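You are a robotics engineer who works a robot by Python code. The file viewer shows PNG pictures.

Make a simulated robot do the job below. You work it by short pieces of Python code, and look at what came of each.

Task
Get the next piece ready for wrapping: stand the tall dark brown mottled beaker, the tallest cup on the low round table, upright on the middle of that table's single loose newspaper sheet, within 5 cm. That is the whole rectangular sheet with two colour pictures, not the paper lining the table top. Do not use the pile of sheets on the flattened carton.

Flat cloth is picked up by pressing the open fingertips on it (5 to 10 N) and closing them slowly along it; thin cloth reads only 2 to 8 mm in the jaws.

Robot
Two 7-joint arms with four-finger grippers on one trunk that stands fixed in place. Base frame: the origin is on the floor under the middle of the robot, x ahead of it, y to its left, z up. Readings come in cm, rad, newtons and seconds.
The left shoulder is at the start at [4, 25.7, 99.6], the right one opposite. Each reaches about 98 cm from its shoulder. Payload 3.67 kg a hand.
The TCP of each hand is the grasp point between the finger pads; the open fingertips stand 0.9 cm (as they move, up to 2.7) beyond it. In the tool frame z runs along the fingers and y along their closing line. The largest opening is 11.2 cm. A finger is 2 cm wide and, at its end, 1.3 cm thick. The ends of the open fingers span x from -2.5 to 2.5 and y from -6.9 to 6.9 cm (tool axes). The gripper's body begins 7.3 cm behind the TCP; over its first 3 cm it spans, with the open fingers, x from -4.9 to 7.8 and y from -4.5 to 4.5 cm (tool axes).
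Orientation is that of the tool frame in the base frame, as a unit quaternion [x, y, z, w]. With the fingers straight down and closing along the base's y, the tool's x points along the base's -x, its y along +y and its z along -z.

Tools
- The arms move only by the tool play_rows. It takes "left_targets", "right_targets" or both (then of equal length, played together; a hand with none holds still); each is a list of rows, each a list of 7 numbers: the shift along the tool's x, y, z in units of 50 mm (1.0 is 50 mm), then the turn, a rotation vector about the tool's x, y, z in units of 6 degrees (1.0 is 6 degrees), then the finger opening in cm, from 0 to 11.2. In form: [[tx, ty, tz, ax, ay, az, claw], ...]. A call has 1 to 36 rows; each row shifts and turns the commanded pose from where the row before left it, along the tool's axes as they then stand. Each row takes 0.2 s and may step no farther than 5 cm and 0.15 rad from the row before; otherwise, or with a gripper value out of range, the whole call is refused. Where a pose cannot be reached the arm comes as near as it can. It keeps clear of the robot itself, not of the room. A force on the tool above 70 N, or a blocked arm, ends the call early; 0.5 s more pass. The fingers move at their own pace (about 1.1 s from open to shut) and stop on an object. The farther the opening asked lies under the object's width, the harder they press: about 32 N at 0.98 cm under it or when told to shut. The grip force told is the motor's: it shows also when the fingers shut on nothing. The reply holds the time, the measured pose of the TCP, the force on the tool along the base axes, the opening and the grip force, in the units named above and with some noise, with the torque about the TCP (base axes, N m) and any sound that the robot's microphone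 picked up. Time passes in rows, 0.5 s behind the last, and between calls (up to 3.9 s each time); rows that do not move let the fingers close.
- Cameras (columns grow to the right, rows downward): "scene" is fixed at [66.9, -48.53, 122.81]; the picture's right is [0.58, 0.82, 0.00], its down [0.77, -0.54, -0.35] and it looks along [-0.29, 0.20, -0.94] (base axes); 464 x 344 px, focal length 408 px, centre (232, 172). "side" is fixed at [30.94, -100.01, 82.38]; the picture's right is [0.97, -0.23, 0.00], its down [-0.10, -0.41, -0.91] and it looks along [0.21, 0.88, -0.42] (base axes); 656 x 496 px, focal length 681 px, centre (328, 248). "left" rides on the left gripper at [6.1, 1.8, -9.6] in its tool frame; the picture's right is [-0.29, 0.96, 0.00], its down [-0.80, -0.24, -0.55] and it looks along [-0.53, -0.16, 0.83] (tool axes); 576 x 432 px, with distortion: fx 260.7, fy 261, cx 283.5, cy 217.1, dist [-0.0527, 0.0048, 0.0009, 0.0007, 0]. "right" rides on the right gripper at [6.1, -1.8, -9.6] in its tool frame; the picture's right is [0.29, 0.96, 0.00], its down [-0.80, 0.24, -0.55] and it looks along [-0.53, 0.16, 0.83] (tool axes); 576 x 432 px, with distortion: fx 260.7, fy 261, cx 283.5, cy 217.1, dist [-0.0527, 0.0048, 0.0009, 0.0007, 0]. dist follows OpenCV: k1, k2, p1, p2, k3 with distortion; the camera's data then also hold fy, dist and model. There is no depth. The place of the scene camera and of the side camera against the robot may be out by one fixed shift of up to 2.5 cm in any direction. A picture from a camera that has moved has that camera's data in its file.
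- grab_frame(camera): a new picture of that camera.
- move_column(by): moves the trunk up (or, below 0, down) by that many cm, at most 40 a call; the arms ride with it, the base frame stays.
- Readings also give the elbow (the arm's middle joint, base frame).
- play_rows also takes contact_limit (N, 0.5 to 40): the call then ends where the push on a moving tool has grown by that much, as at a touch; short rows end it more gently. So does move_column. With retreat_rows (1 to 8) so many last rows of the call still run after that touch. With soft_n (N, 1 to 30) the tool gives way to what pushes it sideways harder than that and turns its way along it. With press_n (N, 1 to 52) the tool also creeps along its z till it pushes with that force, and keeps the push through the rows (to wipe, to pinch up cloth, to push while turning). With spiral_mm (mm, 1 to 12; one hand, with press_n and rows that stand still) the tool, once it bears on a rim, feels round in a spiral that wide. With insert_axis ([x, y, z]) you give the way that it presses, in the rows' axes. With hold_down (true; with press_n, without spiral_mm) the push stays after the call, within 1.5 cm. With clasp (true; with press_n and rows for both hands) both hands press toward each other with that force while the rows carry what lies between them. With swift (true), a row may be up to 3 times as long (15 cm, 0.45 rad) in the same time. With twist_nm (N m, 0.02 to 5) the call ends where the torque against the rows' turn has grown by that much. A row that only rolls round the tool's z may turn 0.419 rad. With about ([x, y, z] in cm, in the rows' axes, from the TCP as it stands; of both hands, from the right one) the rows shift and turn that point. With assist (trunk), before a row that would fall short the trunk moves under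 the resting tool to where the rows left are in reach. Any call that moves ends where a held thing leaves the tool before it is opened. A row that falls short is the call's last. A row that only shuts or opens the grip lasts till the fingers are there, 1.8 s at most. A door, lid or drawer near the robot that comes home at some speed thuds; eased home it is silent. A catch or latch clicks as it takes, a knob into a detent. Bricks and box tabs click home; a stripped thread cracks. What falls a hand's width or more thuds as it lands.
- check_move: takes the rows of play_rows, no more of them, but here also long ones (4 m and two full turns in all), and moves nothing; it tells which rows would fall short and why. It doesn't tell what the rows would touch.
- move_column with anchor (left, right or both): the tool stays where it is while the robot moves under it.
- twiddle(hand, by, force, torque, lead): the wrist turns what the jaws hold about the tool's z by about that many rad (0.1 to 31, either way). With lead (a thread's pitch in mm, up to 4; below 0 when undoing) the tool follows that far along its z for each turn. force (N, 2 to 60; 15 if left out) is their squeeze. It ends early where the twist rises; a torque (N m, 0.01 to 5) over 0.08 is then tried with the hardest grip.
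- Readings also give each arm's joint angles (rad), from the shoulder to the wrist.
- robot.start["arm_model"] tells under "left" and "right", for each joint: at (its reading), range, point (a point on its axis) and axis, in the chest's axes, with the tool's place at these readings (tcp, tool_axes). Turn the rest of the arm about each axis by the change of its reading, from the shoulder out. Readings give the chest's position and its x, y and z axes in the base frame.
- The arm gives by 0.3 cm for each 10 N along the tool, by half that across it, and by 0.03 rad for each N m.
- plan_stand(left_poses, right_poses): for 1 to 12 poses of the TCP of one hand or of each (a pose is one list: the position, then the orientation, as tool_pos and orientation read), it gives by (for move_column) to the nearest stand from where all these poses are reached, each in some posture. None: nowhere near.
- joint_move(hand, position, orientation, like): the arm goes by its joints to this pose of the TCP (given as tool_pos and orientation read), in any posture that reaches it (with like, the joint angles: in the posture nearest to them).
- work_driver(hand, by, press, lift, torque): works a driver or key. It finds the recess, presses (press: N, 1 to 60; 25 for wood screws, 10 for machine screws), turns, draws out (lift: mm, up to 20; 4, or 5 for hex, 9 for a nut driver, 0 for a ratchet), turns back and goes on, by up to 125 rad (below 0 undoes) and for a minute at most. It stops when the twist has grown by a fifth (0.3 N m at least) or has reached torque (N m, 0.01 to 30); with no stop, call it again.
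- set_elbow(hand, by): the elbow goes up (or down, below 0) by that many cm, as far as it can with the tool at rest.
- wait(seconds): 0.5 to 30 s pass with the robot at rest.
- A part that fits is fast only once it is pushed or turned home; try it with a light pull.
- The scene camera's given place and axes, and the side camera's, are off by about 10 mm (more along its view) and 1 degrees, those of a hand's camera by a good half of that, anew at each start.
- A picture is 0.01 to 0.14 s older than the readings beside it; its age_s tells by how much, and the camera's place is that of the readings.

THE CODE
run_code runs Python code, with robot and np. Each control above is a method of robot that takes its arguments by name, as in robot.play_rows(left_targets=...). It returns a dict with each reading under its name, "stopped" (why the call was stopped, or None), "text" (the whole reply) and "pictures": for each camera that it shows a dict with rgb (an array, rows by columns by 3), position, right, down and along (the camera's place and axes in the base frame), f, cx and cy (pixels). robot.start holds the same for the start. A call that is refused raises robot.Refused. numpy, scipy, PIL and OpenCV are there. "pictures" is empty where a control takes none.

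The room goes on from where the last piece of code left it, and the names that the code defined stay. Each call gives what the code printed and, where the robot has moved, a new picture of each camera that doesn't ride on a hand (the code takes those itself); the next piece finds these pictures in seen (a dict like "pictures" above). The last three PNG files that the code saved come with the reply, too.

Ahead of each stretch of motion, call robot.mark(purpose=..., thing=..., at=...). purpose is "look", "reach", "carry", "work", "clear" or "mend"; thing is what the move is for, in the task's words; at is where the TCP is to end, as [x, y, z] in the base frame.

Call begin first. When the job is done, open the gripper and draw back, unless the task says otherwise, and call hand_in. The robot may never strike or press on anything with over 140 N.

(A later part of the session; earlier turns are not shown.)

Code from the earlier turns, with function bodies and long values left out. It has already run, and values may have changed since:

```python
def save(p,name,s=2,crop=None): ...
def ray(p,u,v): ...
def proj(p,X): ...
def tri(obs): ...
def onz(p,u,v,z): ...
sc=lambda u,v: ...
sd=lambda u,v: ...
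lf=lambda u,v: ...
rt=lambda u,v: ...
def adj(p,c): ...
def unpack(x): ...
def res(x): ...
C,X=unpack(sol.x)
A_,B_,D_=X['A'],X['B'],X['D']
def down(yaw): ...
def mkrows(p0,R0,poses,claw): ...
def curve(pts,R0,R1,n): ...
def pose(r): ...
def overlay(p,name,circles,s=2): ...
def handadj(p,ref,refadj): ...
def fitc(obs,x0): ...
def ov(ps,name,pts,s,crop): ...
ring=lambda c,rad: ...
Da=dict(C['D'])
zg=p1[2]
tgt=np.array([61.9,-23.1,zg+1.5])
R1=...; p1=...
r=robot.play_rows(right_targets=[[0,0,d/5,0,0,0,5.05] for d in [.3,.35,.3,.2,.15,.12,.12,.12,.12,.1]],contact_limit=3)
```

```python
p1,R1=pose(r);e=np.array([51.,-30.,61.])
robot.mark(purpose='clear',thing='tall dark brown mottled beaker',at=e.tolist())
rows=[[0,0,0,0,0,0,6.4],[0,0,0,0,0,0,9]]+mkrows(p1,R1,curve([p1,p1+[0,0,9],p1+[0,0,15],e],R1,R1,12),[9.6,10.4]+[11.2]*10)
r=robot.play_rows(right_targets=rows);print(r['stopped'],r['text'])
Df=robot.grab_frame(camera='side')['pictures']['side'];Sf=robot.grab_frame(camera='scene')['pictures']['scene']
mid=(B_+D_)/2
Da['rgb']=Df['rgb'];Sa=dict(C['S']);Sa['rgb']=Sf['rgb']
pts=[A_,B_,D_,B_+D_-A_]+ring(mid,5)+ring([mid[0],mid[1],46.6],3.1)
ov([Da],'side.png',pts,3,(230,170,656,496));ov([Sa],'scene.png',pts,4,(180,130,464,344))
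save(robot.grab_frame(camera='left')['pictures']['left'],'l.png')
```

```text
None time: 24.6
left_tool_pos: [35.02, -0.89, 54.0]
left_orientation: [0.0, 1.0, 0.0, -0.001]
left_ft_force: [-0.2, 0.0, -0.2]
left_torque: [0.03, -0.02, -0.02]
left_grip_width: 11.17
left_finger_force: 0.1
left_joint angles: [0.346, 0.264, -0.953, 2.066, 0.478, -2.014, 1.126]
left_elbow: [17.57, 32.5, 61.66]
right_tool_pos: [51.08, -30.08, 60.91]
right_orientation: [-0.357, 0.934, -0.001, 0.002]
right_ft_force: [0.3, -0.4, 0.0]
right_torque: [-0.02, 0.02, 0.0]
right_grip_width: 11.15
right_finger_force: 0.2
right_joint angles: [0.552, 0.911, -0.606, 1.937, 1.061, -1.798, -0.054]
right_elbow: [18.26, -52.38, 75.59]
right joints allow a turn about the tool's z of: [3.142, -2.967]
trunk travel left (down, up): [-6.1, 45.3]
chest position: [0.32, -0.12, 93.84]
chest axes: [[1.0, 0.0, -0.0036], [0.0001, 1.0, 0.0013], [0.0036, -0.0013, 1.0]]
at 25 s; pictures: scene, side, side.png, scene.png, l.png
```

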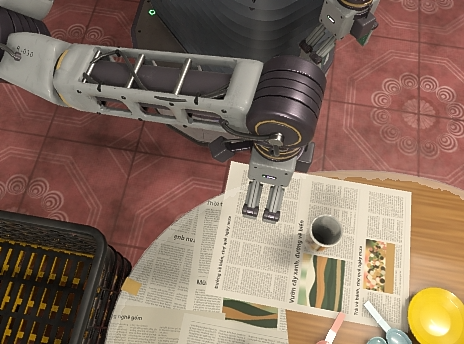

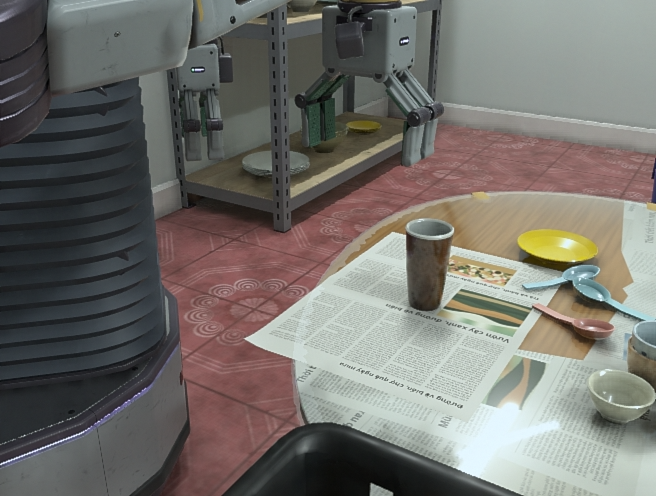

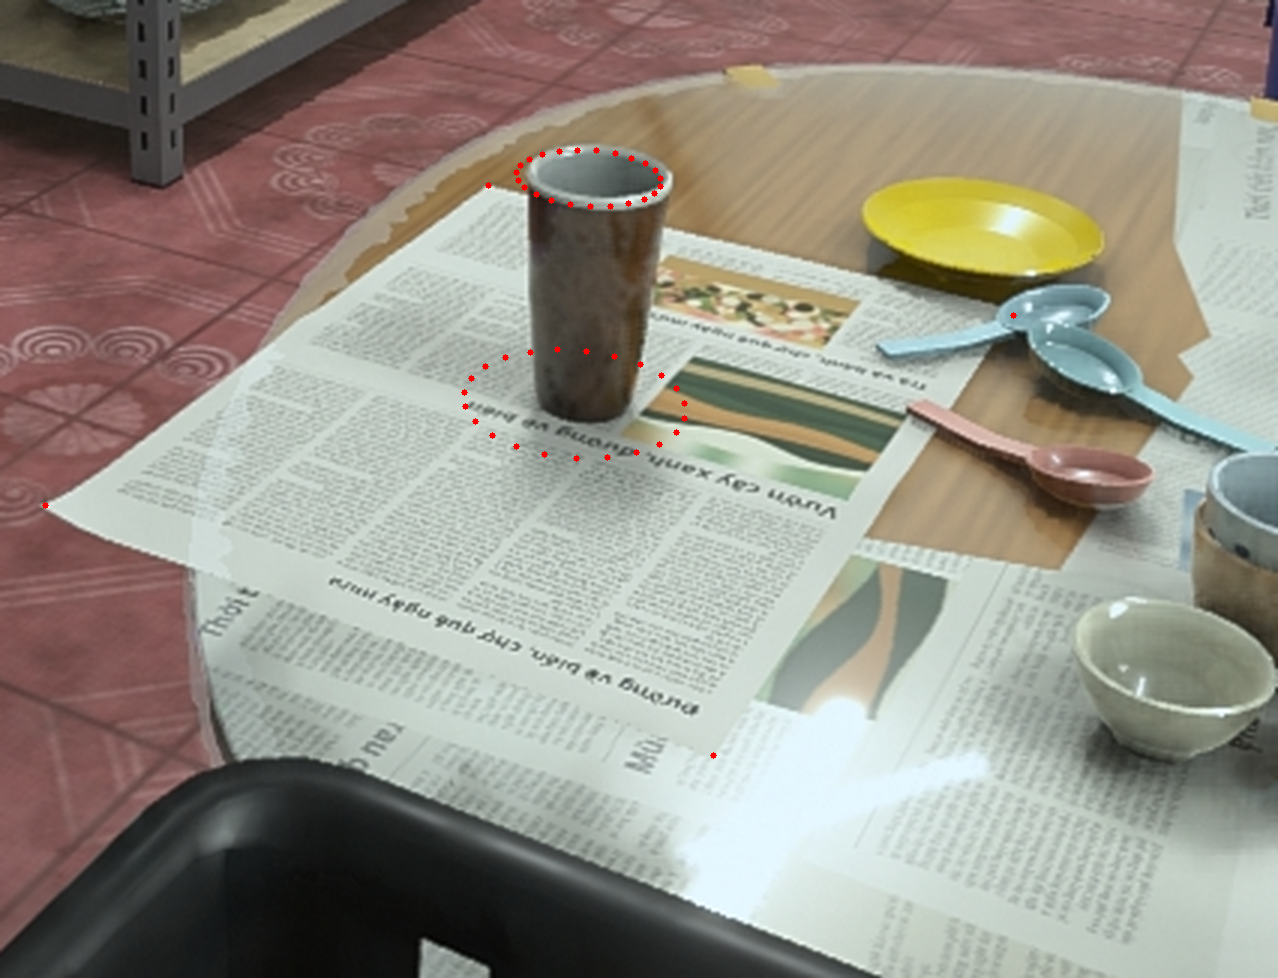

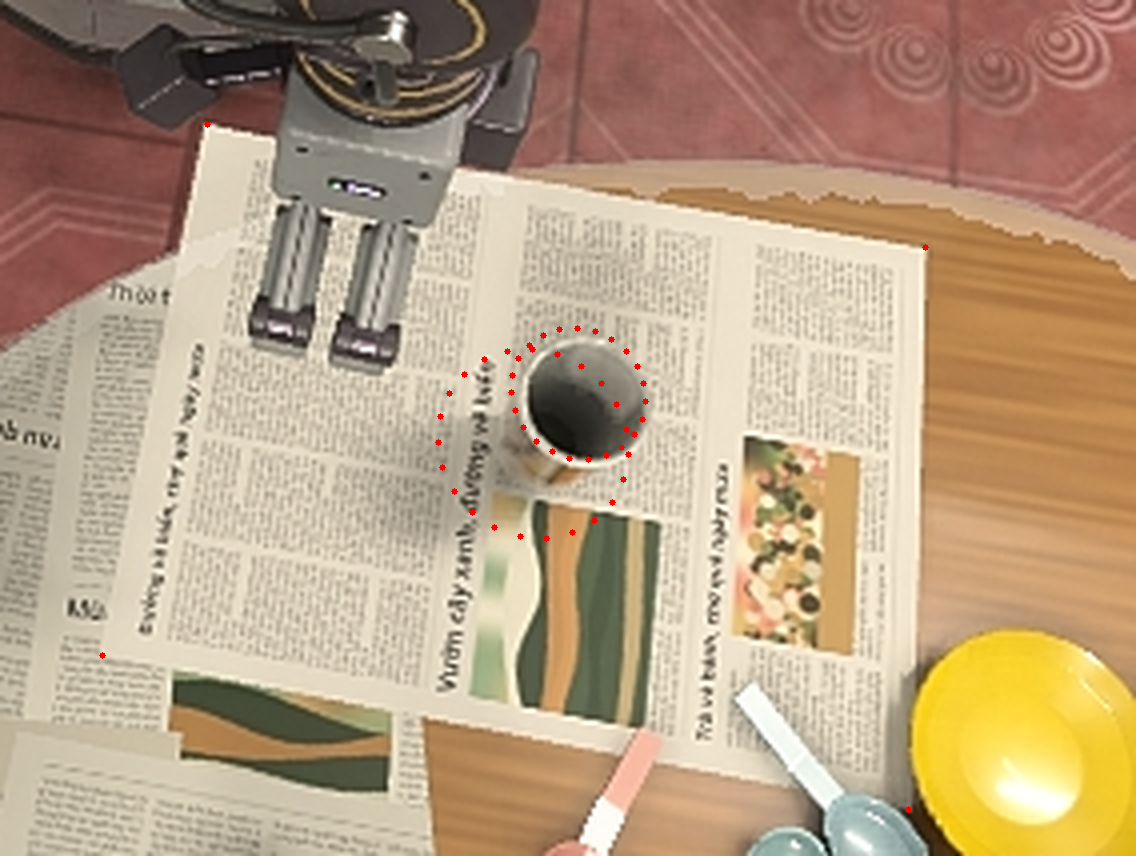

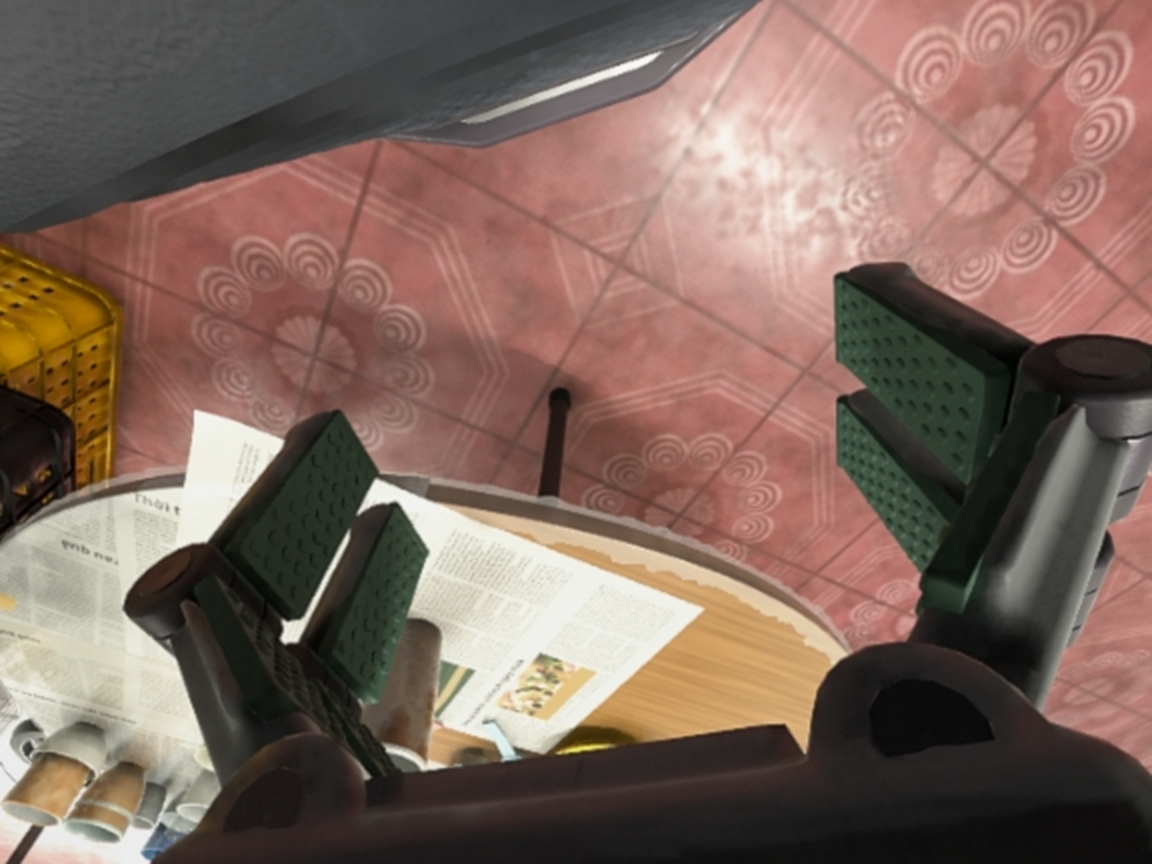

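Request:
hand_in()

```text
Handed in.
```

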